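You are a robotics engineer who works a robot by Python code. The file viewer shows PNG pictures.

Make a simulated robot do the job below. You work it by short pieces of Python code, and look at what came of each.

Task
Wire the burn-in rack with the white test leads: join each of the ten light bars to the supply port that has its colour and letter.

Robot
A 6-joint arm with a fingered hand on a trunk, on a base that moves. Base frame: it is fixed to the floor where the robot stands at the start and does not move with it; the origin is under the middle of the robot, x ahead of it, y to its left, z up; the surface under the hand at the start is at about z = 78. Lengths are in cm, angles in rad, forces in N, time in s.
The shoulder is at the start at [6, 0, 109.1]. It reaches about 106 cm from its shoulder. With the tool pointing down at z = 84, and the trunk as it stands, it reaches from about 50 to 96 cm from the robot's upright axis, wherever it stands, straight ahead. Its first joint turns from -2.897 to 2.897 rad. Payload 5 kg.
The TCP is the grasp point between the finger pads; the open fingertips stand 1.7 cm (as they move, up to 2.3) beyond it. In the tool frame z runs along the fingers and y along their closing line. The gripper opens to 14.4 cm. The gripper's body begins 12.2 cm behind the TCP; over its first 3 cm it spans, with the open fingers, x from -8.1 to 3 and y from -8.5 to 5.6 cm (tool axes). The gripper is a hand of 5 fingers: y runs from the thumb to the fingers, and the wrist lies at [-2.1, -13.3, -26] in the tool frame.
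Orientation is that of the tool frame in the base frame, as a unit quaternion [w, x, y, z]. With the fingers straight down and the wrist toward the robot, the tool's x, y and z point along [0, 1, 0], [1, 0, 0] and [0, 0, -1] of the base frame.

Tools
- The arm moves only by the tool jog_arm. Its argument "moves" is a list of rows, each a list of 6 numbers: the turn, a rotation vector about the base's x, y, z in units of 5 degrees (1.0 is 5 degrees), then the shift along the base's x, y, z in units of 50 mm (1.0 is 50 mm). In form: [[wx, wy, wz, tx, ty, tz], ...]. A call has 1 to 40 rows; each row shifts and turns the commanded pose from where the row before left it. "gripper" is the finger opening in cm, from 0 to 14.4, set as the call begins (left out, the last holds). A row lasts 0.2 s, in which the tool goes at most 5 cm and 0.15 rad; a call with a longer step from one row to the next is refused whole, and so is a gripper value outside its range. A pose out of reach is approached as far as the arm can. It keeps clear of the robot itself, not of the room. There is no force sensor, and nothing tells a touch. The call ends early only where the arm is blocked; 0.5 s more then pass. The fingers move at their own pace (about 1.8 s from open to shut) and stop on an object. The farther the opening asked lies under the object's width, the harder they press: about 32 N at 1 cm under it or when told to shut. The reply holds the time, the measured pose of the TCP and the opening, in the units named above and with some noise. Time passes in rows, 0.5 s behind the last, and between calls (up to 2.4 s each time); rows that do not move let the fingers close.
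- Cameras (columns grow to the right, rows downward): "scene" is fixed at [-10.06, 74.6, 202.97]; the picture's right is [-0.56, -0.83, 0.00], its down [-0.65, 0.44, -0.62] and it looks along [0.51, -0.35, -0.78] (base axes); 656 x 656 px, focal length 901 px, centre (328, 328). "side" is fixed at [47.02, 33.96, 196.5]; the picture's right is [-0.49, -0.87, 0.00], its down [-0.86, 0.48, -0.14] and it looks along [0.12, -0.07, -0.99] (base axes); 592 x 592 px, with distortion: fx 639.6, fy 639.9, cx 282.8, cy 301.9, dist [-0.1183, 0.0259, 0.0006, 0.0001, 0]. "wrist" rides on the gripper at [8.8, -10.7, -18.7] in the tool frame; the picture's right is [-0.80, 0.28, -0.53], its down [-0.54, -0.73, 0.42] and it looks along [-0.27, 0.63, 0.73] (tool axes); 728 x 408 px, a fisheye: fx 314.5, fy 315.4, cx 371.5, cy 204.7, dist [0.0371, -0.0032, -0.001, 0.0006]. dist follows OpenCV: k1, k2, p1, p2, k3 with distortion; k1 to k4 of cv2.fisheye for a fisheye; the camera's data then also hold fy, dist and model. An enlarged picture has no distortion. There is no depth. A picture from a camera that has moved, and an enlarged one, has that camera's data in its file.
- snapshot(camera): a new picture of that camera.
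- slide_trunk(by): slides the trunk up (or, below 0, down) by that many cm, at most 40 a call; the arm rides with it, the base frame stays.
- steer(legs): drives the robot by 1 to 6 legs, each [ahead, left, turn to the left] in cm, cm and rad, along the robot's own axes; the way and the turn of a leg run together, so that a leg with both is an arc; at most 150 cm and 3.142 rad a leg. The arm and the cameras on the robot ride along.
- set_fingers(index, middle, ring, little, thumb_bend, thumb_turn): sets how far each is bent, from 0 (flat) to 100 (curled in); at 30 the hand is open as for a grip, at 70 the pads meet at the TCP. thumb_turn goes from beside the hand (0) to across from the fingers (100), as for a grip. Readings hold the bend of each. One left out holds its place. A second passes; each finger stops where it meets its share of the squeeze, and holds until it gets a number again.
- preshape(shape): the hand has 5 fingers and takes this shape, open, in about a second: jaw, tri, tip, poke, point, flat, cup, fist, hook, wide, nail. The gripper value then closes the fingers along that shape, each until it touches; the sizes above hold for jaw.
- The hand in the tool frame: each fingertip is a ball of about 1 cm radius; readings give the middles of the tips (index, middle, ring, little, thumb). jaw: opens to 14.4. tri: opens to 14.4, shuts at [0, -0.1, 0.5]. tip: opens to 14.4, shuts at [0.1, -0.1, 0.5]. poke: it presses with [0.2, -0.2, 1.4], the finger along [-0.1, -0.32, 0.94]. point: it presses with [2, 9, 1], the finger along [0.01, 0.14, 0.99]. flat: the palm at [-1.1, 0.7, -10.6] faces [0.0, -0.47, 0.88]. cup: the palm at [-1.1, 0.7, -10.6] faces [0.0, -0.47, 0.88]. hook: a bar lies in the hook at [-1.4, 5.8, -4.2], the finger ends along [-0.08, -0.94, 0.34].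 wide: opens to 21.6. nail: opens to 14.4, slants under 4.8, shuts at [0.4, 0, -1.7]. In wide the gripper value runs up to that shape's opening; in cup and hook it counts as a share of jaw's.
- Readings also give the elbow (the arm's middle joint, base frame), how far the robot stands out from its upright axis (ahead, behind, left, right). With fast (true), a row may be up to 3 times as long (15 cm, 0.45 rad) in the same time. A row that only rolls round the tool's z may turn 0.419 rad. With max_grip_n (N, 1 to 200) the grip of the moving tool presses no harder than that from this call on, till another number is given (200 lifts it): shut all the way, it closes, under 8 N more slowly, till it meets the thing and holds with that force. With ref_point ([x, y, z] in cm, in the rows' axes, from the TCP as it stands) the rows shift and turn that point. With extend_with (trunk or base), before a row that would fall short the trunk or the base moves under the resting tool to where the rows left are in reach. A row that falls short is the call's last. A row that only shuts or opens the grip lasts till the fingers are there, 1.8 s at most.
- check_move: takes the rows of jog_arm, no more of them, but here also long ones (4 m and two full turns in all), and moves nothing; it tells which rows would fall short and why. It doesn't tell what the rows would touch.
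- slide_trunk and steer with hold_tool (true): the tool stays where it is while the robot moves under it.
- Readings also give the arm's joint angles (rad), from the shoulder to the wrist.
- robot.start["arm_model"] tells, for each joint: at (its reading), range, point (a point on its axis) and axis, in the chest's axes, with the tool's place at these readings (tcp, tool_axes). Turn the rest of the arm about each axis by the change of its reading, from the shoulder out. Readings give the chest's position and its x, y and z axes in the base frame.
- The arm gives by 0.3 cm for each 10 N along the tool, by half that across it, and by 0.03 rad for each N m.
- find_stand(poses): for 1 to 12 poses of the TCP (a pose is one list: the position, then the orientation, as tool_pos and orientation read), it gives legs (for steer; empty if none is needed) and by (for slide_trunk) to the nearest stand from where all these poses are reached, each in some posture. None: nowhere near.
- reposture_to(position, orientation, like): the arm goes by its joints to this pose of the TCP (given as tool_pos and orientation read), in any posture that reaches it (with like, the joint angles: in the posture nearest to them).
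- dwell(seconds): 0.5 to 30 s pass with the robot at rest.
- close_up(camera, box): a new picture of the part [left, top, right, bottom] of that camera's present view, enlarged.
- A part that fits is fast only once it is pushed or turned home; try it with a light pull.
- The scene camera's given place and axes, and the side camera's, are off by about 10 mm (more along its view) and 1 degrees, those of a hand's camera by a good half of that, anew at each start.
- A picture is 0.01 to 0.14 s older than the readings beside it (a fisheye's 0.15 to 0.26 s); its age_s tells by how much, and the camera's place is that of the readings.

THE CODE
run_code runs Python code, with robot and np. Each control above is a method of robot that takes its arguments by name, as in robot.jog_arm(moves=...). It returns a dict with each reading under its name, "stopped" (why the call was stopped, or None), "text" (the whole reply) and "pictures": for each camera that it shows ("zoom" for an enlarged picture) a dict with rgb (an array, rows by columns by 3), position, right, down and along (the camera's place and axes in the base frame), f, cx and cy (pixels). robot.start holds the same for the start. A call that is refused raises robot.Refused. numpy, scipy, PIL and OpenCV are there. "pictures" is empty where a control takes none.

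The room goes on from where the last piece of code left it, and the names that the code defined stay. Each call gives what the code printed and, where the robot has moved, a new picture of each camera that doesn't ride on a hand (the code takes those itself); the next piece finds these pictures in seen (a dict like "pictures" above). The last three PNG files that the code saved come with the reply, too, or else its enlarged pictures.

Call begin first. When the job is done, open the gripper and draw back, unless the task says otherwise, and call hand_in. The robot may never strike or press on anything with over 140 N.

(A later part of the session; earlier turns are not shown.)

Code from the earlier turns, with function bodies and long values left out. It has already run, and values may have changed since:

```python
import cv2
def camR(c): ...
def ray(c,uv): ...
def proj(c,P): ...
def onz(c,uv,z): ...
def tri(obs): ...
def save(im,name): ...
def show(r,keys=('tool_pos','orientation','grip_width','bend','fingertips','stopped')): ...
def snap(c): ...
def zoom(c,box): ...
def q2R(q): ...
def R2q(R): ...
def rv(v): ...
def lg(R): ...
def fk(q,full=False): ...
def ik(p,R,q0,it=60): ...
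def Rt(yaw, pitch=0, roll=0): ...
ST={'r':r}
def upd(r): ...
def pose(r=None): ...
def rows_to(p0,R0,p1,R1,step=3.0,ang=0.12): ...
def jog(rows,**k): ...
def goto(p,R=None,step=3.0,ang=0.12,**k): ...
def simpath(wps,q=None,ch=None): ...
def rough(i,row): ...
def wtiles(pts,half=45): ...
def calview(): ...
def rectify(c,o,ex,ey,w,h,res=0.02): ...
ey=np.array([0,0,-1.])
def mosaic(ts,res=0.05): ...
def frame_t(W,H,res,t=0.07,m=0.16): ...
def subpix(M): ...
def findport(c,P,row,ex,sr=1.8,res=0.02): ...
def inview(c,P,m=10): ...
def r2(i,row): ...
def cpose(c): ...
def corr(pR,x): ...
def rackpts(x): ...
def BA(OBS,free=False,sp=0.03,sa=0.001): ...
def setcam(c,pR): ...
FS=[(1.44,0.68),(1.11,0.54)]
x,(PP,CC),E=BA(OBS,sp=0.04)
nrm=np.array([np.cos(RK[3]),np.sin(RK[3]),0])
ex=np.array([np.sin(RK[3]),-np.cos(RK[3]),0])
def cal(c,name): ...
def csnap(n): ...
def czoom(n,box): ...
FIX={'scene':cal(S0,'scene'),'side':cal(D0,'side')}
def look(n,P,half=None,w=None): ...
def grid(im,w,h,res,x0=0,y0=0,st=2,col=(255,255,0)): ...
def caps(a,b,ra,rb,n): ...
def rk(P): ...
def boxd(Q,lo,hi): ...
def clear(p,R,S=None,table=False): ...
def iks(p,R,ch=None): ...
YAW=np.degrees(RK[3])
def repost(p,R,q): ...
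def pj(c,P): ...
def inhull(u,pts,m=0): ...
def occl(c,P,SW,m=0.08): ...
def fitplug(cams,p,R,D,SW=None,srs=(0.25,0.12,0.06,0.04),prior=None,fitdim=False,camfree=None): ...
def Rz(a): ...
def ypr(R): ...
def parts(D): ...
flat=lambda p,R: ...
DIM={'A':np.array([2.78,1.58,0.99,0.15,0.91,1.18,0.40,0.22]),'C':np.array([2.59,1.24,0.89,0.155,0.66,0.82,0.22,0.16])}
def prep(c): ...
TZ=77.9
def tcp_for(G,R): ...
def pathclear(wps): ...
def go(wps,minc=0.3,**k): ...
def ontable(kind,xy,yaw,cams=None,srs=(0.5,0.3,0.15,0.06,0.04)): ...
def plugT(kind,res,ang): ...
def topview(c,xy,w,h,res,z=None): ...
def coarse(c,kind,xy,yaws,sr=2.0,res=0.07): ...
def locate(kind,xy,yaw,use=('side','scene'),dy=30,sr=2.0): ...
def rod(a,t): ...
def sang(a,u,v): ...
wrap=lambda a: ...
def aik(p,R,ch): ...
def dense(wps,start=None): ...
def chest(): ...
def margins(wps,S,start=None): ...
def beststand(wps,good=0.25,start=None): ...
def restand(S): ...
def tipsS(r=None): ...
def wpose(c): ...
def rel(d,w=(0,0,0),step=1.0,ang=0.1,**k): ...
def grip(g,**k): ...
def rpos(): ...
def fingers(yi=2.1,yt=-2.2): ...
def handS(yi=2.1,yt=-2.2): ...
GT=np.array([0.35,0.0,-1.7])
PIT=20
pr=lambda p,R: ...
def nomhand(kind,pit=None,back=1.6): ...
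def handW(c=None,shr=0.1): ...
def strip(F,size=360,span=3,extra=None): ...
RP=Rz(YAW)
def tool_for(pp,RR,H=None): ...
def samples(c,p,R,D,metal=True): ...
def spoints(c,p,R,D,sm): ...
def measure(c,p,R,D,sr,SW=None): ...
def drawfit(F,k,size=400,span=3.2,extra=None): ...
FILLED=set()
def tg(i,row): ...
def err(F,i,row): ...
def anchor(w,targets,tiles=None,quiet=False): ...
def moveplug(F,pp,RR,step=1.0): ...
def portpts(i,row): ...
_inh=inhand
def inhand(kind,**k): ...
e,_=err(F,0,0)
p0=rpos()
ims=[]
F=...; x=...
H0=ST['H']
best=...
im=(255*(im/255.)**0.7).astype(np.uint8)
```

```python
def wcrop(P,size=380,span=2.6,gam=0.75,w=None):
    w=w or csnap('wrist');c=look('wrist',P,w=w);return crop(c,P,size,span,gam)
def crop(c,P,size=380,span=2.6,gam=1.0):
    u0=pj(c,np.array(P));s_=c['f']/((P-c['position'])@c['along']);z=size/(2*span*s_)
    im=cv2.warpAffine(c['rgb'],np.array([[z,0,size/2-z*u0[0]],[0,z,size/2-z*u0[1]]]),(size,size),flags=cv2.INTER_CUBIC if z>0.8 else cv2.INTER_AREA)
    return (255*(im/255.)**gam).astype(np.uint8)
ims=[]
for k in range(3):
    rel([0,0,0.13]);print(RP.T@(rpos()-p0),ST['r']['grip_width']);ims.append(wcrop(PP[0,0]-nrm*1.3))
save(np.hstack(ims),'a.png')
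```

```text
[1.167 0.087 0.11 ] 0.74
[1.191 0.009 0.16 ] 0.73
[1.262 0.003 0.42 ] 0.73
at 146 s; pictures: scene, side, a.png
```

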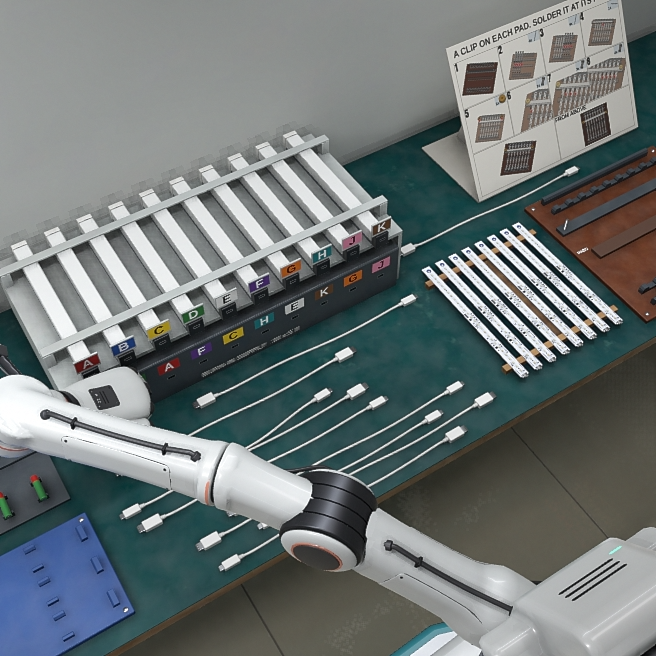

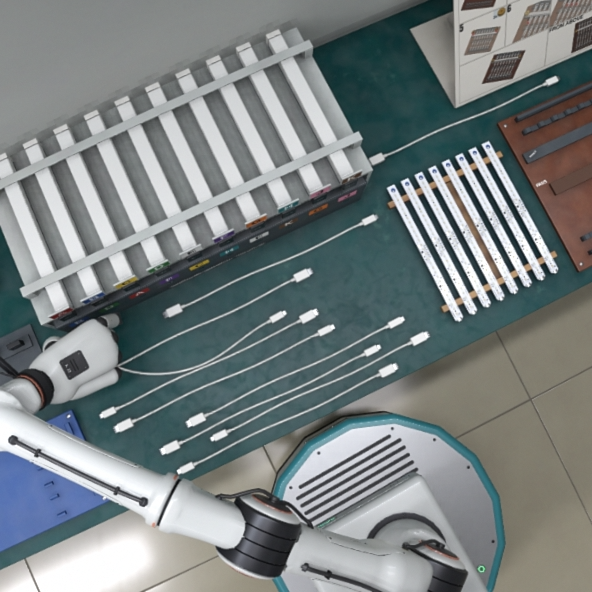

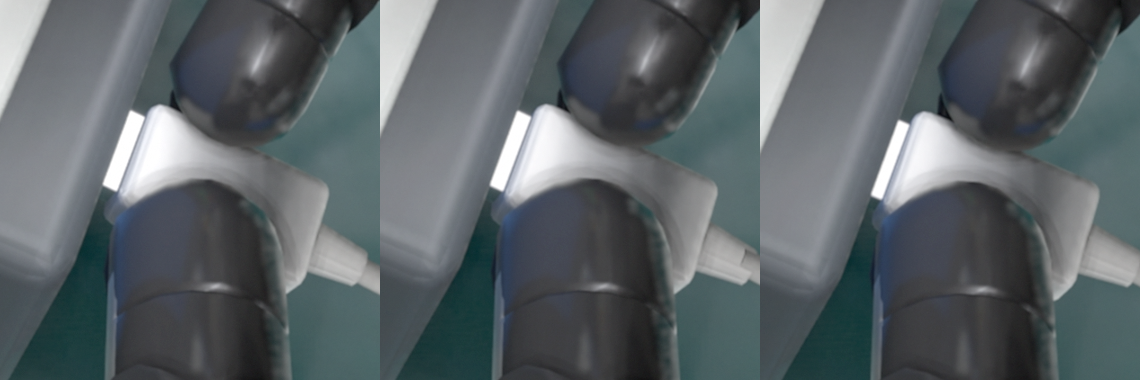

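```python
rel(-0.1*nrm+[0,0,-0.1]);r=grip(2.3);r=jog([[0.]*6]*2);show(r,('tool_pos','grip_width'))
im0=wcrop(PP[0,0]-nrm*1.3)
rel([0,0,2.5],step=0.6);rel(-nrm*4+[0,0,2]);
go([([62,40,92],Rt(50,PIT))])
def inport(kind,i,row,use=('scene','side'),depth=0.0,srs=(0.3,0.15,0.06,0.04),quiet=False):
    P=PP[i,row];cams=[look(n,P-nrm*1.2) for n in use];best=None
    for d in([depth] if depth is not None else[0,-0.3,-0.6]):
        F=fitplug(cams,P+nrm*d,RP,DIM[kind],srs=srs,camfree=[0.01]*len(cams),prior=lambda p,R:np.r_[(RP.T@(p-P))[1:]/0.1,lg(RP.T@R)/0.1])
        if best is None or sum(F['n'])>sum(best['n']): best=F
    F=best
    if not quiet: print('port',i,row,'front',RP.T@(F['p']-P),ypr(RP.T@F['R']),F['n'],F['nt'])
    return F
F=inport('A',0,0,depth=None)
save(np.hstack([im0,strip(F,380,3,portpts(0,0))]),'a.png')
```

```text
{'tool_pos': [72.66, 58.56, 82.39], 'grip_width': 2.26}
port 0 0 front [-0.434  0.002  0.004] [ 1.2  2.1 -0.6] [113, 123] [114, 126]
at 154 s; pictures: scene, side, a.png
```

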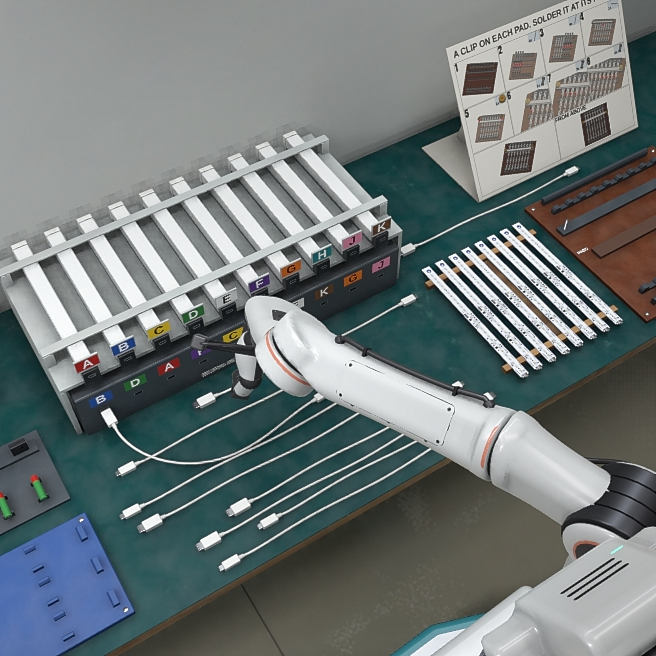

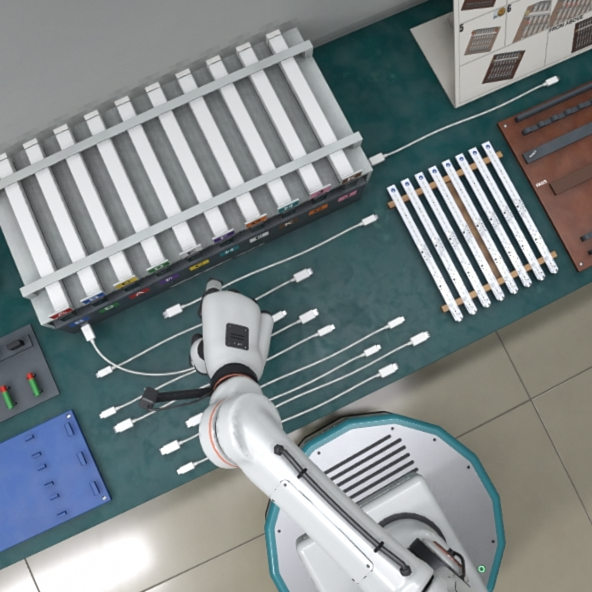

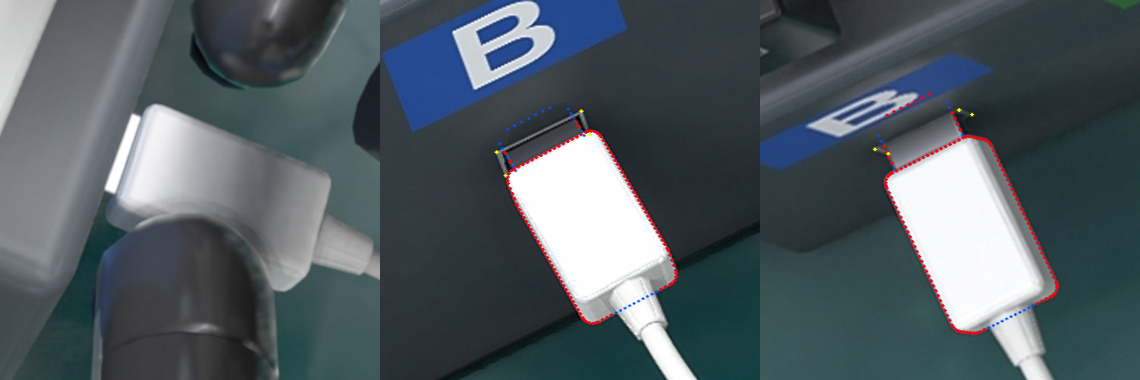

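```python
_nailS=handS
def tipfingers(yi=2.2,yt=-2.2):
    di=yi-1.7;dt=yt+1.94
    S=caps((0.1,yi,0.55),(0.2,3.3+di*.75,-1.2),1.0,1.05,6)+caps((0.2,3.3+di*.75,-1.2),(0.4,4.6+di*.45,-4.6),1.05,1.15,6)+caps((0.4,4.6+di*.45,-4.6),(0.7,4.5,-11),1.2,1.5,7)
    S+=caps((0,yt,0.45),(0,-3.2+dt*.8,-2.2),1.12,1.3,6)+caps((0,-3.2+dt*.8,-2.2),(0.3,-4.6+dt*.4,-7),1.3,1.5,7)+caps((0.7,-4,-9.3),(0.9,-3.8,-13),2.4,2.45,4)
    return S
def handS(yi=2.1,yt=-2.2):
    S=_nailS(yi,yt)
    if ST['r']['shape']=='tip': S[:36]=tipfingers(yi,yt)
    return S
GTT=np.array([0.08,-0.05,0.5])
def shape(s,g):
    upd(robot.preshape(shape=s));return grip(g)
go([([60,50,94],Rt(10,PIT))]);shape('tip',2.8)
Ri=Rt(YAW,PIT);Gq=F['p']-F['R'][:,0]*1.7
go([(Gq-Ri@GTT+[0,0,4]-nrm*2,Ri),(Gq-Ri@GTT+[0,0,2],Ri)],step=2);go([(Gq-Ri@GTT,Ri)],step=0.7);upd(robot.dwell(seconds=0.5))
w=csnap('wrist');c=look('wrist',Gq,w=w);Fw=fitplug([c],F['p'],F['R'],DIM['A'],SW=handW(c),prior=lambda p,R:np.r_[(p[2]-F['p'][2])/0.05,lg(F['R'].T@R)/0.01],srs=(0.2,0.1,0.05));pt,Rt_=wpose(c)
print(RP.T@(Fw['p']-F['p']),Fw['n'],Fw['nt'],'pinch',Fw['R'].T@(pt+Rt_@GTT-Fw['p']));show(ST['r'])
save(drawfit(Fw,0,450,3),'a.png')
```

```text
[ 0.156 -0.074  0.015] [85] [88] pinch [-1.745  0.175 -0.087]
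{'tool_pos': [71.68, 58.9, 83.25], 'orientation': [0.002, 0.985, -0.028, 0.173], 'grip_width': 2.67, 'bend': [62.0, 93.0, 95.0, 96.0, 62.0, 100.0], 'fingertips': [[0.04, 2.3, 0.59], [-1.21, -0.5, -6.63], [-3.53, -1.05, -7.77], [-5.25, -1.22, -8.8], [0.02, -2.67, 0.36]], 'stopped': None}
at 163 s; pictures: scene, side, a.png
```

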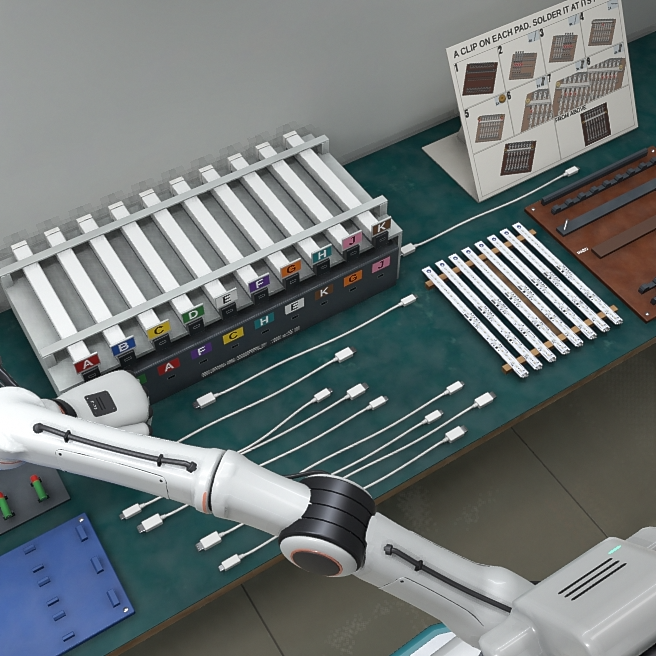

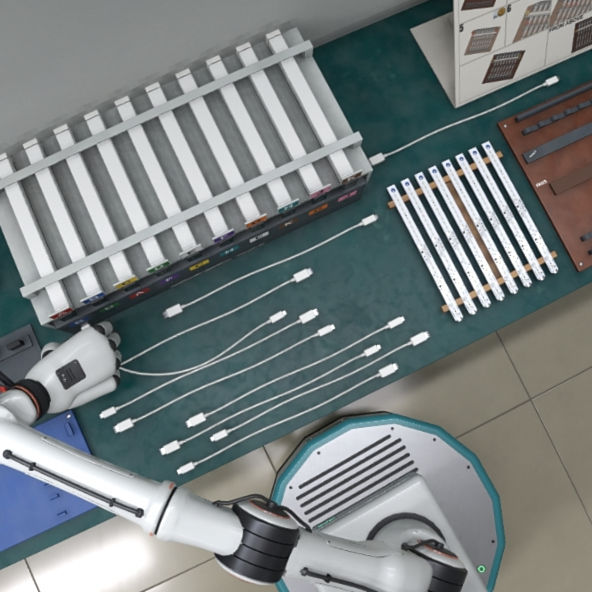

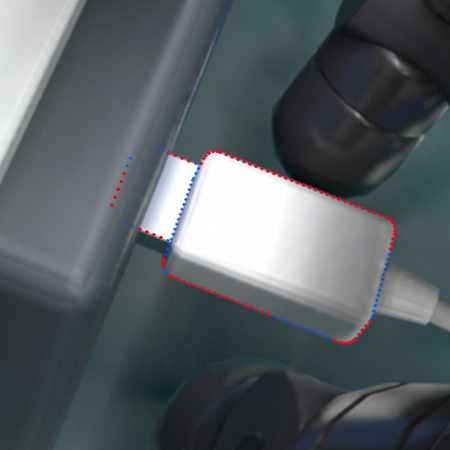

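```python
rel(RP@[0,-0.2,0.05]);r=grip(0,max_grip_n=30);r=jog([[0.]*6]*2);show(r,('tool_pos','grip_width','fingertips'))
p0=rpos();ims=[wcrop(PP[0,0]-nrm*1.3,300)];x=0
for k in range(4):
    rel(nrm*0.2,step=0.1);x+=0.2;print(round(x,2),RP.T@(rpos()-p0),ST['r']['grip_width'],ST['r']['fingertips'][0],ST['r']['fingertips'][4]);ims.append(wcrop(PP[0,0]-nrm*1.3,300))
save(np.hstack(ims),'a.png')
```

```text
{'tool_pos': [71.7, 58.52, 83.24], 'grip_width': 0.81, 'fingertips': [[0.22, 1.4, 0.59], [-1.25, -0.4, -8.28], [-3.53, -0.72, -9.28], [-5.17, -0.83, -9.98], [0.01, -1.6, 0.43]]}
0.2 [0.161 0.16  0.08 ] 0.81 [0.2, 1.41, 0.59] [0.02, -1.54, 0.39]
0.4 [0.21  0.172 0.07 ] 0.81 [0.2, 1.41, 0.59] [-0.16, -1.48, 0.42]
0.6 [ 0.223  0.123 -0.06 ] 0.81 [0.2, 1.41, 0.59] [-0.16, -1.48, 0.42]
0.8 [ 0.383  0.132 -0.07 ] 0.82 [0.2, 1.41, 0.59] [-0.09, -1.63, 0.49]
at 169 s; pictures: scene, side, a.png
```

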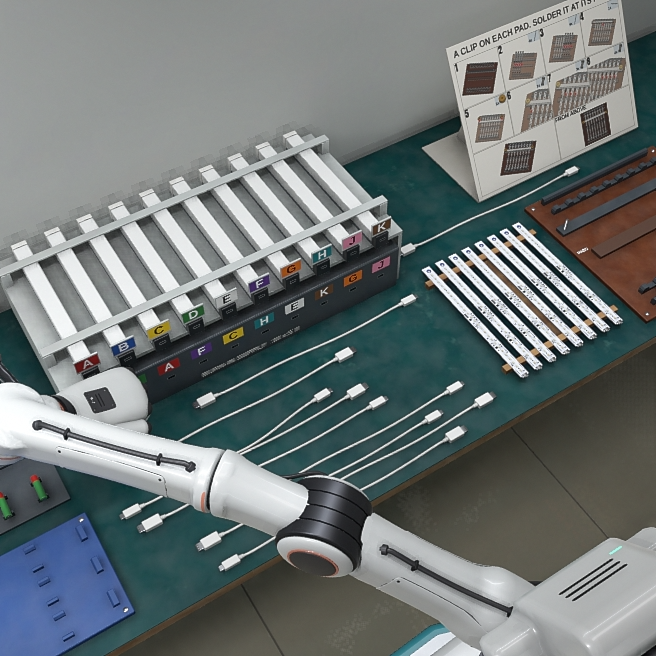

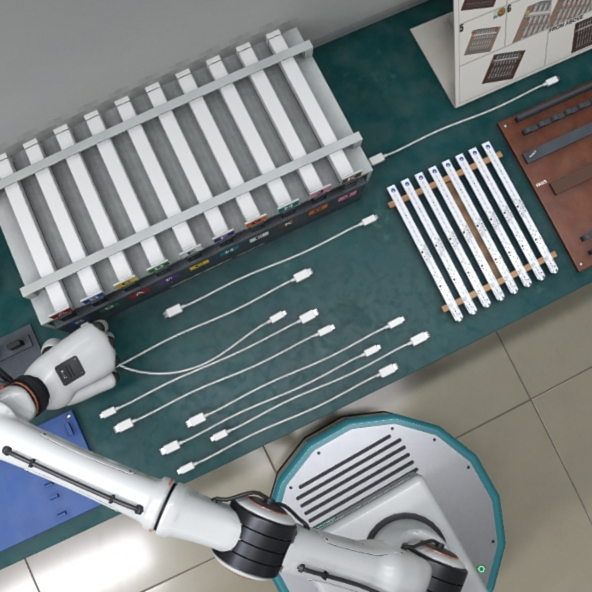

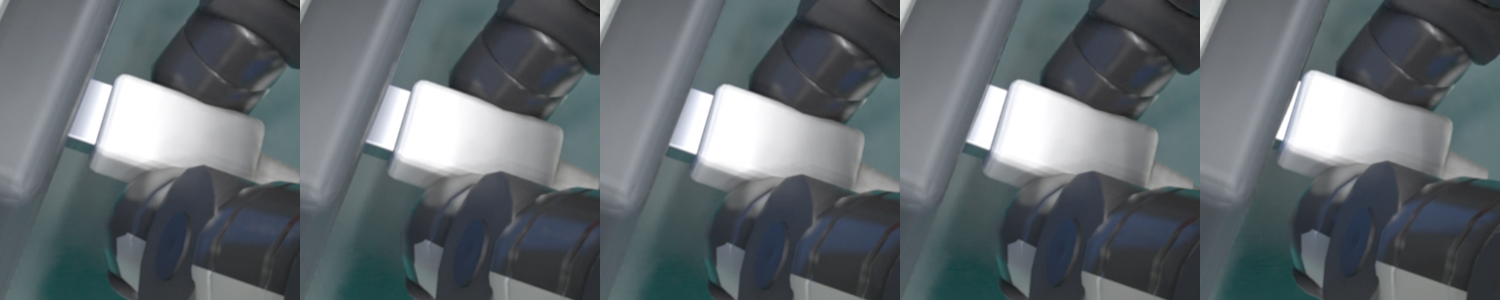

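```python
ims=[]
for k in range(3):
    rel(nrm*0.17,step=0.1);x+=0.17;print(round(x,2),RP.T@(rpos()-p0),ST['r']['grip_width'],ST['r']['fingertips'][0],ST['r']['fingertips'][4]);ims.append(wcrop(PP[0,0]-nrm*1.3,300))
    if x-(RP.T@(rpos()-p0))[0]>0.65: break
lag=x-(RP.T@(rpos()-p0))[0];rel(-nrm*lag,step=0.15);print('relaxed',RP.T@(rpos()-p0));ims.append(wcrop(PP[0,0]-nrm*1.3,300))
rel(-nrm*0.15,step=0.1);print('pull',RP.T@(rpos()-p0));ims.append(wcrop(PP[0,0]-nrm*1.3,300));rel(nrm*0.15,step=0.1)
grip(2.8);rel([0,0,3],step=0.8);rel(-nrm*4+[0,0,2]);go([([62,40,92],Rt(50,PIT))])
F=inport('A',0,0,depth=None)
save(np.hstack(ims),'a.png');save(strip(F,380,3,portpts(0,0)),'b.png')
```

```text
0.97 [0.595 0.104 0.07 ] 0.82 [0.2, 1.41, 0.59] [-0.09, -1.63, 0.49]
1.14 [ 0.626  0.257 -0.13 ] 0.82 [0.06, 1.5, 0.58] [-0.1, -1.47, 0.27]
1.31 [0.716 0.272 0.05 ] 0.81 [0.06, 1.5, 0.58] [-0.1, -1.47, 0.27]
relaxed [0.663 0.148 0.05 ]
pull [0.419 0.195 0.01 ]
port 0 0 front [-0.027  0.008  0.022] [1.6 2.4 1.4] [109, 114] [109, 117]
at 179 s; pictures: scene, side, a.png, b.png
```

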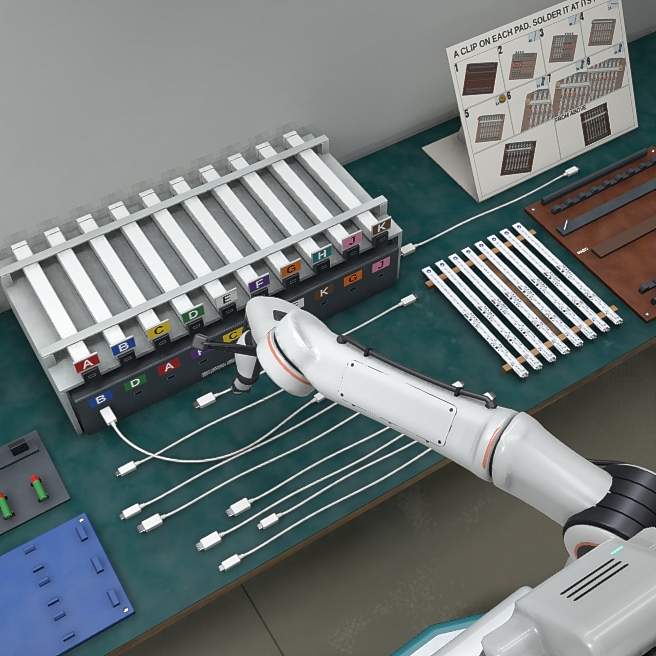

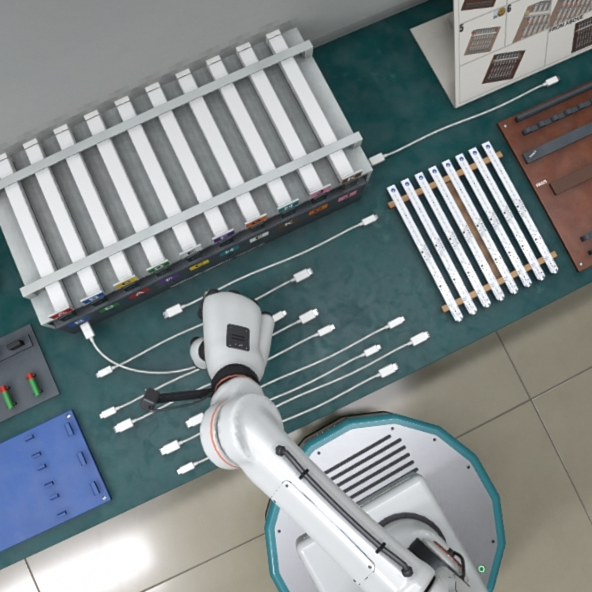

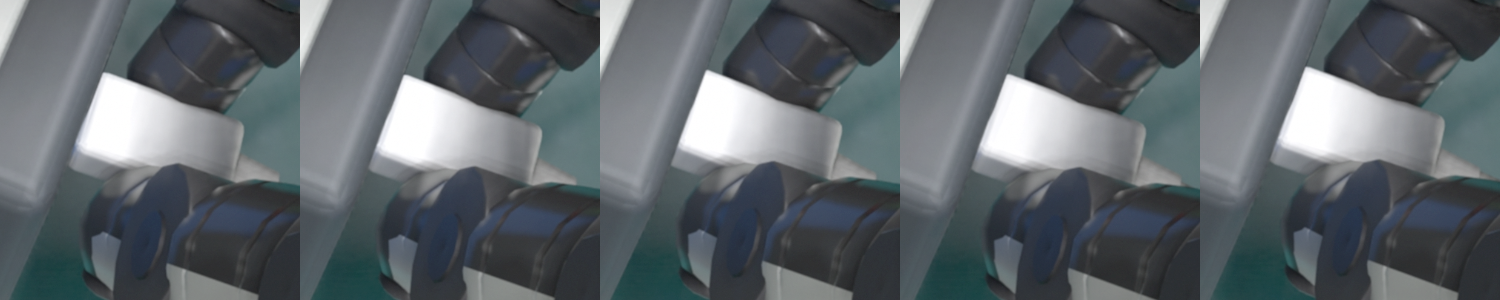

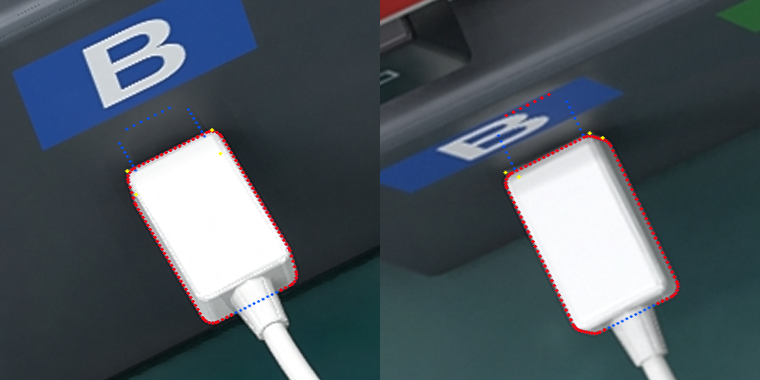

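```python
FILLED.add((0,0))
def blank(): save(np.zeros((8,8,3),np.uint8),'a.png')
def fork(F,pts,pit=10,lift=4):
    # push the plug from behind along pts=[(x,y,yaw),...] (places of the plug's middle)
    D=F['D'];c0=F['p']-F['R'][:,0]*D[0]/2;y0=ypr(F['R'])[0];zc=78.0+1.3*np.cos(np.radians(pit))+0.5*np.sin(np.radians(pit))+0.15
    def at(x,y,yw,back,z=zc):
        R=Rt(yw,pit);u=Rz(yw)[:,0];return np.array([x,y,z])-u*(D[0]/2+back)-R@GTT,R
    shape('tip',0.35)
    go([at(c0[0],c0[1],y0,1.5,zc+6),at(c0[0],c0[1],y0,1.5,zc+1.2)],step=2.5)
    go([at(c0[0],c0[1],y0,1.5)],step=0.5)
    go([at(x,y,yw,0.7) for x,y,yw in pts],step=0.8,ang=0.06)
    x,y,yw=pts[-1];go([at(x,y,yw,1.0,zc+lift)],step=1.5)
print('blue edge',onz(FIX['side'],(70,412),78.3),onz(FIX['side'],(110,499),78.3),'grey',onz(FIX['side'],(30,324),78.3),onz(FIX['side'],(59,394),78.3))
print('strips',onz(FIX['side'],(388,187),79.3),onz(FIX['side'],(455,321),79.3),onz(FIX['side'],(443,310),78.5),'edge',onz(FIX['side'],(100,513),78),onz(FIX['side'],(500,311),78))
go([([56,30,92],Rt(80,15))])
F=locate('A',(54.9,61.4),87)
fork(F,[(55.0,66.3,87)])
w=csnap('wrist');save(crop(look('wrist',[55,65,78.5],w=w,half=90),np.array([55,65,78.5]),400,7),'a.png')
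```

```text
blue edge [61.875 69.502 78.3  ] [44.416 70.191 78.3  ] grey [80.151 68.942 78.3  ] [65.803 69.842 78.3  ]
strips [70.362 -2.894 79.3  ] [42.156 -0.867 79.3  ] [45.003 -0.172 78.5  ] edge [43.05  73.097 78.   ] [39.523 -9.821 78.   ]
[(0.95, array([54.9 , 61.47]), np.int64(87)), (0.92, array([54.9, 61.4]), np.int64(82))]
A front [54.959 62.824 78.391] [86.6 -0.  -0.4] [104, 106] [115, 106]
at 194 s; pictures: scene, side, a.png
```

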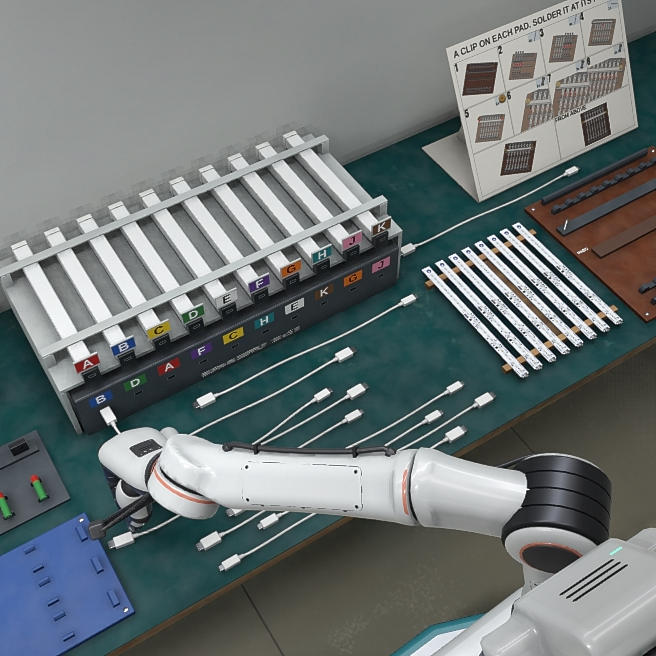

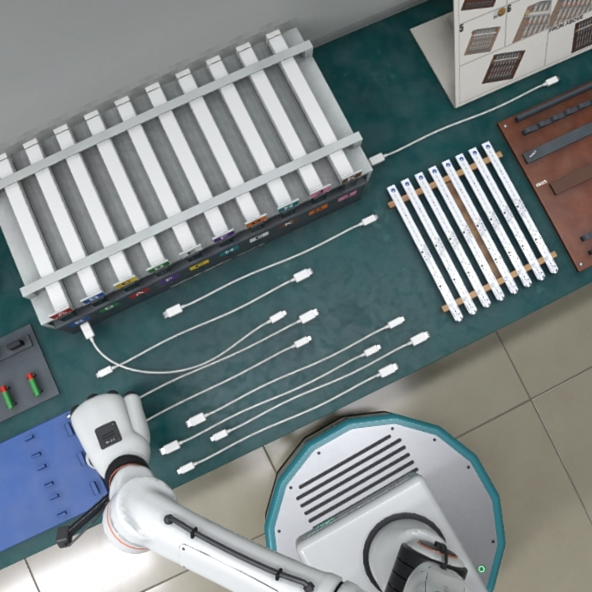

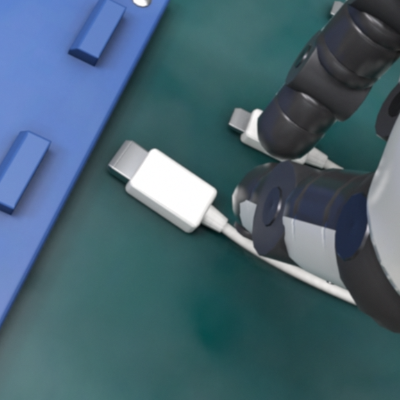

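```python
BACK={'A':1.7,'C':1.6}
def wlocate(kind,xy,yaw,dy=30,sr=2.0,srs=(0.3,0.15,0.06,0.04)):
    w=csnap('wrist');c=look('wrist',[xy[0],xy[1],TZ+.5],w=w,half=70)
    b=coarse(c,kind,xy,np.arange(yaw-dy,yaw+dy+1,5),sr);D=DIM[kind];R=Rz(b[2]);p=np.r_[b[1],TZ+D[2]/2]+R[:,0]*D[0]/2
    F=fitplug([c],p,R,D,SW=handW(c),srs=srs,prior=lambda p,R:[R[2,0]/0.02,R[2,1]/0.02,(p[2]-TZ-0.03-D[2]/2)/0.05]);F['kind']=kind
    print('wrist sees',kind,round(b[0],2),F['p'],ypr(F['R']),F['n'],F['nt']);return F
def pickpose(F,pit=None,rev=False,dz=0.,back=None):
    pit=PIT if pit is None else pit;yaw=ypr(F['R'])[0];R=Rt(yaw+(180 if rev else 0),pit)
    G=F['p']-Rz(yaw)[:,0]*(back or BACK[F['kind']]);G[2]=79.22+dz;return tcp_for(G,R),R
def pick(F,pit=None,rev=False,force=20,lift=3.0,op=None,back=None):
    kind=F['kind'];D=DIM[kind];op=op or D[1]+0.8
    if ST['r']['shape']!='nail': upd(robot.preshape(shape='nail'))
    grip(op)
    go([pickpose(F,pit,rev,5,back),pickpose(F,pit,rev,1.5,back)],step=2);upd(robot.dwell(seconds=0.5))
    w=csnap('wrist');c=look('wrist',F['p']-F['R'][:,0],w=w)
    F2=fitplug([c],F['p'],F['R'],D,SW=handW(c),srs=(0.25,0.12,0.06,0.04),prior=lambda p,R:np.r_[R[2,0]/0.01,R[2,1]/0.01,(p[2]-F['p'][2]-0.04)/0.03,lg(R@F['R'].T)[2]/0.03]);F2['kind']=kind
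    print('hover fit',F2['p']-F['p'],ypr(F2['R']),F2['n'],F2['nt'])
    if F2['n'][0]<20 or np.linalg.norm(F2['p']-F['p'])>0.45: save(drawfit(F2,0,400,3),'a.png');raise RuntimeError('hover fit poor')
    pt,Rt_=wpose(c);p1,R1=pickpose(F2,pit,rev,0,back);d=p1-pt;d[2]=p1[2]-(pt[2]+rpos()[2])/2
    rel(d*[1,1,0]);rel([0,0,d[2]+0.15],step=0.6);z1=rpos()[2];rel([0,0,-0.27]);z2=rpos()[2]
    print('down: aim',round(p1[2],2),'read',z1,z2)
    if z2>p1[2]+0.22: im=wcrop(F['p']-F['R'][:,0],400,5);rel([0,0,2]);save(im,'a.png');raise RuntimeError('tips stand on something')
    grip(0,max_grip_n=8);r=jog([[0.]*6]*3);g0=r['grip_width']
    rel([0,0,0.8],step=0.8);grip(0,max_grip_n=force);r=rel([0,0,lift-0.8],step=0.8)
    print('width',g0,r['grip_width'])
    ST['H']=(R1.T@(F2['p']+[0,0,0.1]-p1),R1.T@F2['R']);ST['kind']=kind
    if r['grip_width']<0.15: raise RuntimeError('nothing held')
    Fh=inhand(kind,use=('scene',),srs=(0.25,0.15,0.08,0.04),sig=(0.15,0.06));ST['H']=Fh['H'];return Fh
shape('nail',2.4)
F=wlocate('A',(54.3,66),80)
Fh=pick(F);save(strip(Fh,360,3),'a.png')
```

```text
wrist sees A 0.94 [55.243 67.433 78.471] [77.6 -0.1 -0.8] [111] [111]
hover fit [-0.09   0.152  0.011] [77.6  0.3 -0.3] [79] [80]
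down: aim 77.5 read 77.54 77.47
width 1.22 0.98
in hand [ 1.661 -0.16  -0.482] ypr [ 2.6  0.  -2.8] pinch [-1.654 -0.118  0.692] [63] [66] sd [0.021 0.008 0.041] [0.9 0.9 0.5]
at 206 s; pictures: scene, side, a.png
```

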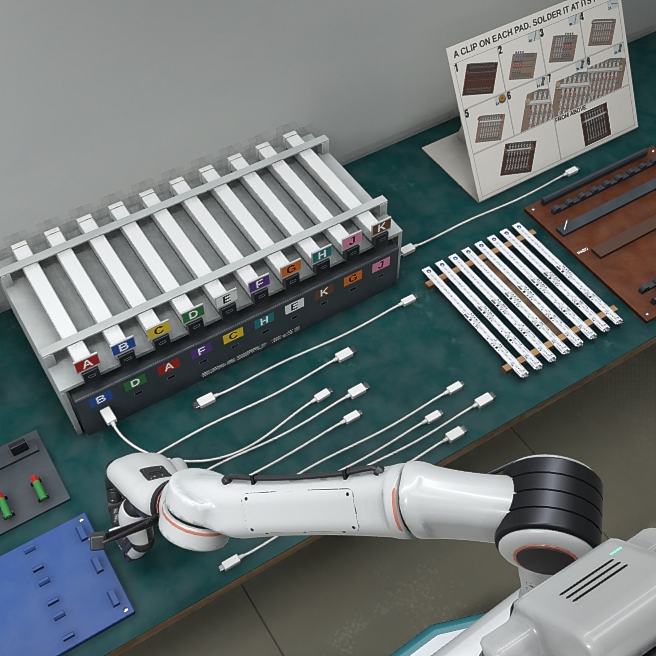

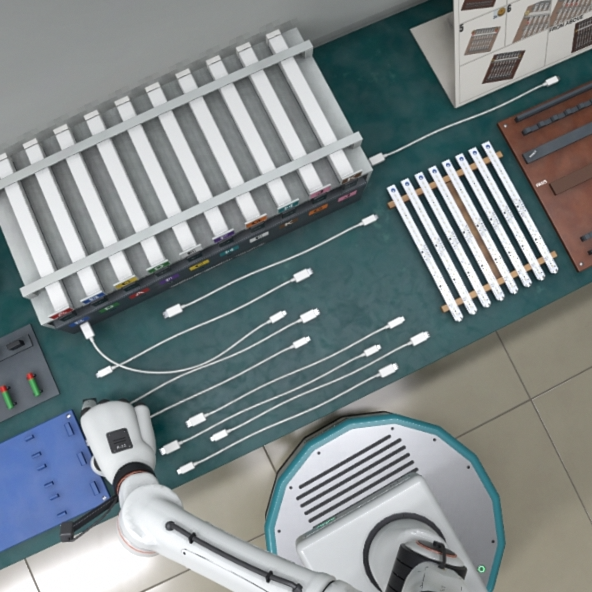

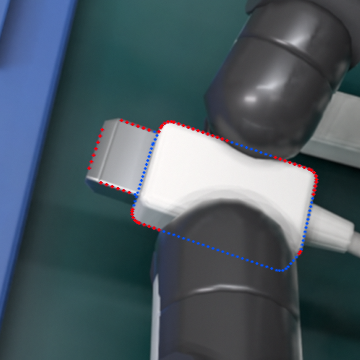

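```python
def carry(wp,final=None,step=2.0,ang=0.1,good=0.2):
    T=[tool_for(p,R) for p,R in wp];ext=[tool_for(*final)] if final is not None else []
    S=beststand(T+ext,start=pose())
    if S[2]<good and S[1]>S[2]+0.03: print('restand',S);restand(S[0])
    go(T,step=step,ang=ang)
def measure_at(i,row,quiet=True,**k):
    upd(robot.dwell(seconds=0.5));kind=ST['kind']
    F=inhand(kind,use=('side','scene') if k.pop('scene',False) else('side',),targets=tg(i,row),quiet=quiet,sig=k.pop('sig',(0.15,np.array([0.02,0.06,0.06]))),**k)
    e,a=err(F,i,row);print('tip',e,a,'in hand',F['H'][0],ypr(Rt(0,PIT)@F['H'][1]),'anch',F['na'],F['n'],F['nt'],'sd',F['sd'][:3]);return F,e,a
def align(i,row,so=4.6,n=3,dp=0,**k):
    Rg=RP@rv([0,np.radians(dp),0])
    for it in range(n):
        F,e,a=measure_at(i,row,**k);ST['H']=F['H']
        if it>0 and abs(e[1])<0.07 and abs(e[2])<0.09 and abs(a[0])<2 and abs(a[1]+dp)<2.5 and abs(a[2])<2.5: break
        if it<n-1: moveplug(F,PP[i,row]-(so-F['D'][4])*nrm-Rg[:,0]*F['D'][4],Rg)
    ST['F']=F;return F,e
carry([([56,62,88],Rz(60)),([63,55,88],Rz(10)),(PP[1,0]-5*nrm+[0,0,2],RP),(PP[1,0]-4.6*nrm,RP)],final=(PP[1,0],RP))
F,e=align(1,0)
save(np.hstack([strip(F,360,2.6),wcrop(F['p'],360,6)]),'a.png')
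```

```text
tip [-3.701 -0.017 -0.113] [-1.8  1.7 -0.2] in hand [ 1.676 -0.087 -0.398] [ 0.9  1.4 -2.7] anch 6 [48, 56] [50, 69] sd [0.005 0.01  0.022]
tip [-3.717  0.035  0.009] [-0.7  0.9 -0.3] in hand [ 1.68  -0.078 -0.388] [ 0.4  2.6 -2.8] anch 5 [48, 57] [51, 57] sd [0.005 0.01  0.022]
at 213 s; pictures: scene, side, a.png
```

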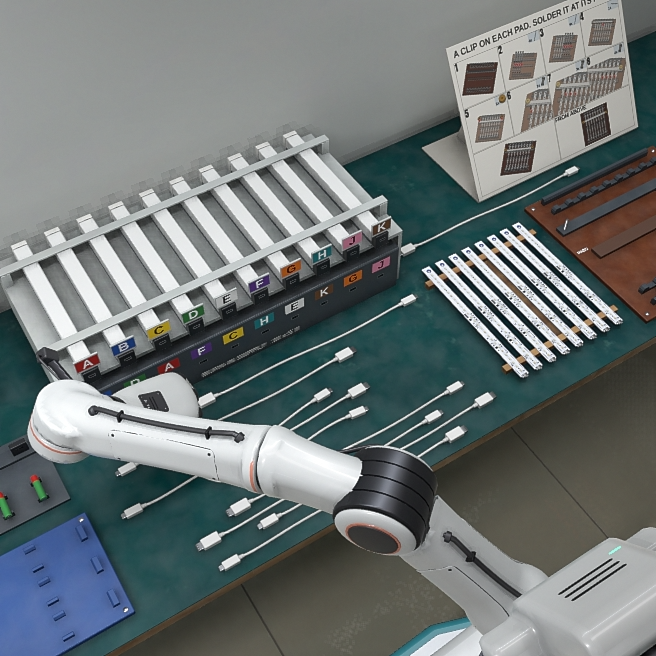

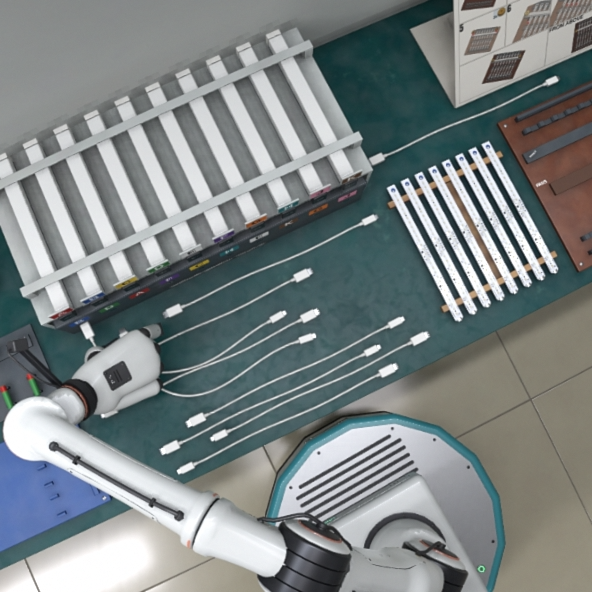

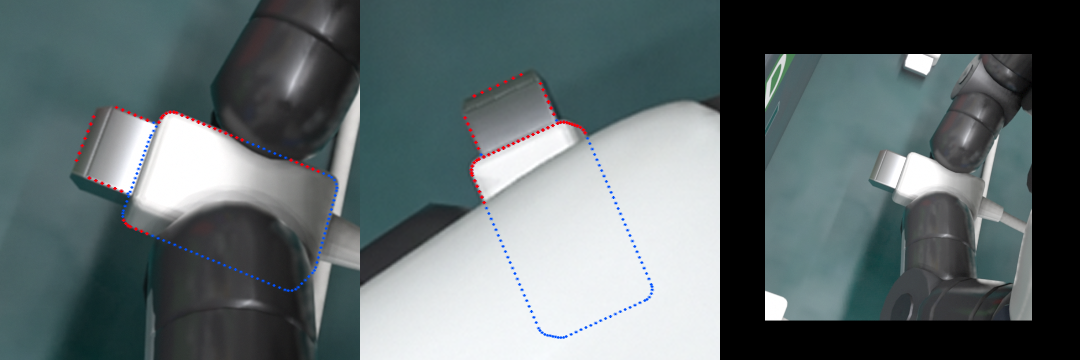

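```python
def slipfit(kind,H0):
    best=None
    for dx in(0,-0.2,-0.4):
        for dp in(0,7):
            hR=H0[1]@rv([0,-np.radians(dp),0]);hp=H0[0]+H0[1]@[-1.6,0,0]+hR@[1.6+dx,0,0]
            if best is None: w=csnap('wrist');pt,Rt_=wpose(w);c=look('wrist',pt+Rt_@H0[0],w=w);SW=handW(c);g=pt+Rt_@GT;R0=Rt_@H0[1];gl=R0.T@(g-pt-Rt_@H0[0])
            pr=lambda pp,RR:np.r_[(RR.T@(g-pp)-gl)/[0.4,0.06,0.15],lg(R0.T@RR)/[0.03,0.12,0.04]]
            F=fitplug([c],pt+Rt_@hp,Rt_@hR,DIM[kind],SW=SW,prior=pr,srs=(0.12,0.11,0.1))
            if best is None or F['n'][0]>best['n'][0]: best=F
    best['slip']=best['R'].T@(g-best['p'])-gl;return best
def enter(i,row,e,steps=None):
    kind=ST['kind'];H0=ST['H'];steps=steps or {'A':[(0.3,0),(0.6,0.06),(0.9,0.09)],'C':[(0.25,0),(0.5,0.04),(0.75,0.06)]}[kind]
    rel(RP@np.array([-0.3-e[0],-e[1]*0.8,-e[2]*0.8]),step=0.7);x=-0.3;p0=rpos();ims=[wcrop(PP[i,row]-nrm*1.3,300)];k=crop(look('side',PP[i,row]),PP[i,row]-nrm*0.5,300,2)
    for tgt,up in steps:
        rel(nrm*(tgt-x)+[0,0,up],step=0.15);x=tgt;ims.append(wcrop(PP[i,row]-nrm*1.3,300))
        F=slipfit(kind,H0);e2,a2=err(F,i,row);print('aim',tgt,'hand',(RP.T@(rpos()-p0)-[0.3,0,0]).round(2),'tip',e2.round(2),a2,'slip',F['slip'].round(2),F['n'],ST['r']['grip_width'])
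    ST['x']=x;return np.hstack([k]+ims),e2
im,e2=enter(1,0,e);save(im,'a.png')
```

```text
aim 0.3 hand [ 0.22  0.03 -0.1 ] tip [ 0.18  0.08 -0.01] [-3.2 -1.   1.1] slip [ 0.07 -0.12 -0.11] [26] 0.97
aim 0.6 hand [ 0.37 -0.11 -0.09] tip [ 0.27 -0.1   0.06] [ 1.6 -1.1 -0. ] slip [ 0.13 -0.03 -0.08] [26] 0.9
aim 0.9 hand [ 0.76 -0.17  0.09] tip [0.25 0.04 0.22] [ 1.8 -2.7  0.1] slip [ 0.3  -0.02  0.02] [16] 0.91
at 217 s; pictures: scene, side, a.png
```

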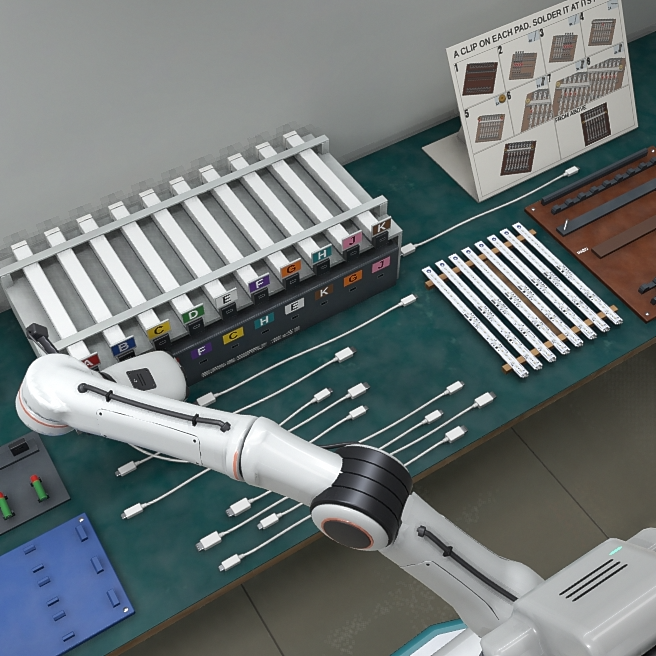

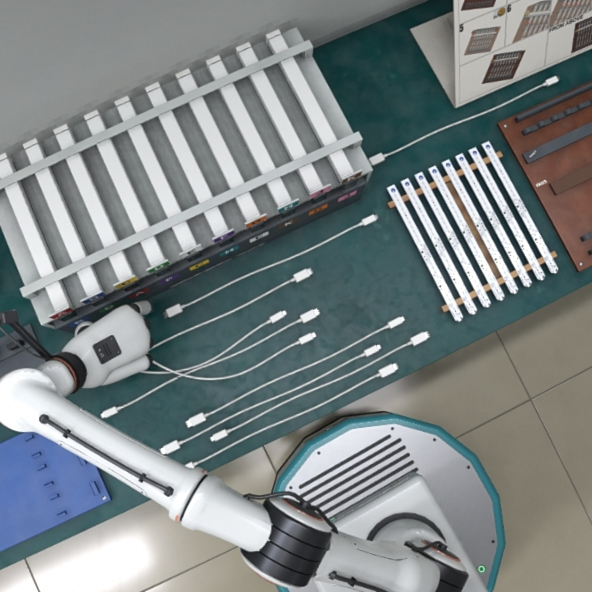

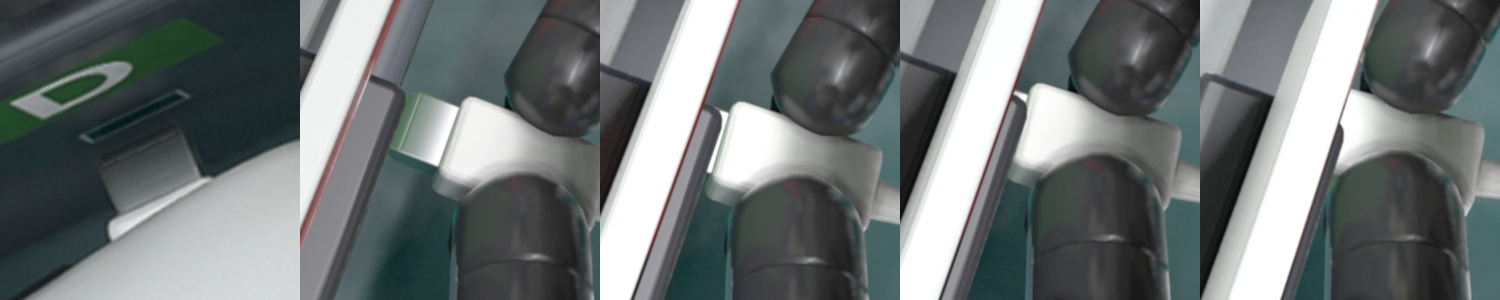

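```python
def park(i):
    y=PP[i,0][1]
    return [([60,y-20,97],Rt(50,PIT))] if y>25 else [([52,y+2,104],Rt(75,PIT)),([50,-8,104],Rt(75,PIT))]
def release(i,row,back=0.15):
    rel(-back*nrm,step=0.1);grip(DIM[ST['kind']][1]+0.65);jog([[0.]*6]*2)
    rel([0,0,2.2],step=0.6);rel(-nrm*4+[0,0,2],step=1.5)
im0=crop(look('side',PP[1,0]),PP[1,0]-nrm*0.5,360,2)
release(1,0);go(park(1))
F=inport('A',1,0,depth=None);save(np.hstack([im0,strip(F,360,3,portpts(1,0))]),'a.png')
```

```text
port 1 0 front [-0.6   -0.005  0.044] [ 2.4 -1.   0.1] [111, 127] [114, 128]
at 226 s; pictures: scene, side, a.png
```

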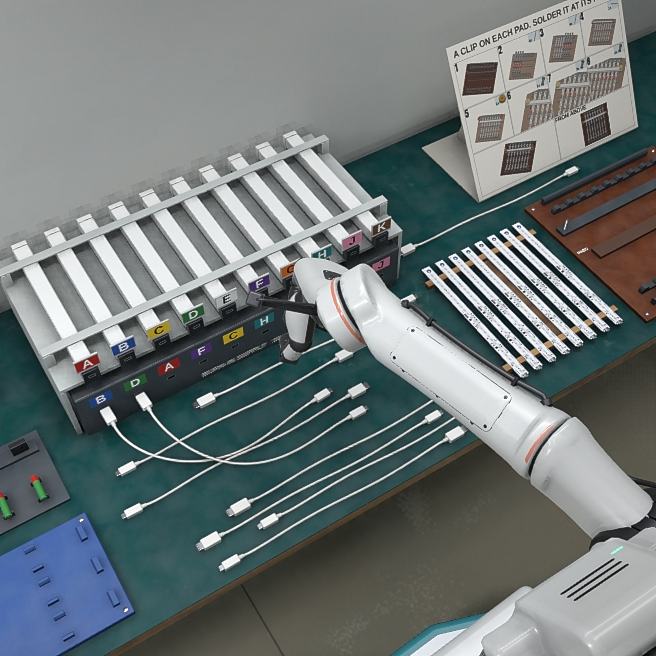

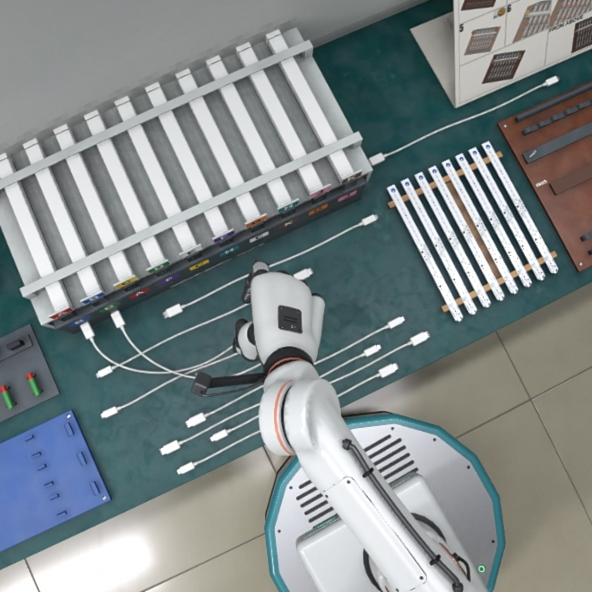

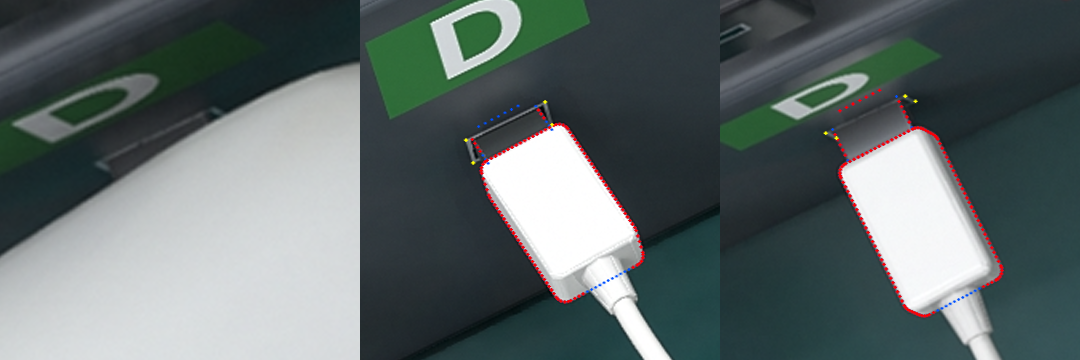

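```python
def pushhome(kind,i,row,F,extra=0.72,force=30):
    D=DIM[kind];gap=-(RP.T@(F['p']-PP[i,row]))[0];Ri=Rt(YAW,PIT);Gq=F['p']-F['R'][:,0]*BACK[kind];t=Gq-Ri@GTT
    wp=[(t+[0,0,5]-nrm*7,Ri),(t+[0,0,2.5]-nrm*1.0,Ri)]
    S=beststand(wp+[(t+nrm,Ri)],start=pose())
    if S[2]<0.15 and S[1]>S[2]+0.03: print('restand',S);restand(S[0])
    go(wp[:1]);shape('tip',D[1]+1.1);go(wp[1:],step=1.5);go([(t-nrm*0.15,Ri)],step=0.7);upd(robot.dwell(seconds=0.5))
    w=csnap('wrist');c=look('wrist',Gq,w=w);pt,Rt_=wpose(c)
    Fw=fitplug([c],F['p'],F['R'],D,SW=handW(c),prior=lambda p,R:np.r_[(p[2]-F['p'][2])/0.02,(p-F['p'])/0.12,lg(F['R'].T@R)/0.01],srs=(0.2,0.1,0.05))
    ft=np.array(ST['r']['fingertips']);mid=(ft[0]+ft[4])/2+[0,0.075,0];mid[[0,2]]=GTT[[0,2]]
    d=(Fw['p'] if Fw['n'][0]>25 else F['p'])-Fw['R'][:,0]*BACK[kind]-(pt+Rt_@mid);d[2]=Gq[2]-((pt[2]+rpos()[2])/2+(Rt_@mid)[2])
    d-=RP[:,1]*0.03;print('regrip shift',(RP.T@d).round(2),Fw['n'])
    rel(d);grip(0,max_grip_n=force);r=jog([[0.]*6]*2);p0=(rpos()+wpose(csnap('wrist'))[0])/2;x=0;log=[]
    if r['grip_width']<0.25: raise RuntimeError('regrip empty')
    while x<gap+extra-0.01:
        s=min(0.2,gap+extra-x);rel(nrm*s,step=0.1);x+=s;m=(rpos()-p0)@nrm;log.append((round(x,2),round(m,2)))
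        if x-m>0.7: break
    print('push',log,'width',r['grip_width'],ST['r']['grip_width'])
    rel(-nrm*max(0,x-m-0.05),step=0.15);grip(D[1]+1.1);rel([0,0,3],step=0.8);rel(-nrm*4+[0,0,2],step=1.5)
def gopark(i):
    wp=park(i);S=beststand(wp,start=pose())
    if S[2]<0.03: print('restand',S);restand(S[0])
    go(wp)
pushhome('A',1,0,F);gopark(1)
F=inport('A',1,0,depth=None);FILLED.add((1,0));save(strip(F,300,3,portpts(1,0)),'a.png')
```

```text
regrip shift [ 0.19 -0.17  0.05] [85]
push [(0.2, np.float64(0.16)), (0.4, np.float64(0.22)), (0.6, np.float64(0.33)), (0.8, np.float64(0.53)), (1.0, np.float64(0.75)), (1.2, np.float64(0.72)), (np.float64(1.32), np.float64(0.74))] width 1.14 1.09
port 1 0 front [-0.048 -0.014  0.04 ] [ 3.2 -1.2  1.4] [109, 112] [109, 116]
at 249 s; pictures: scene, side, a.png
```

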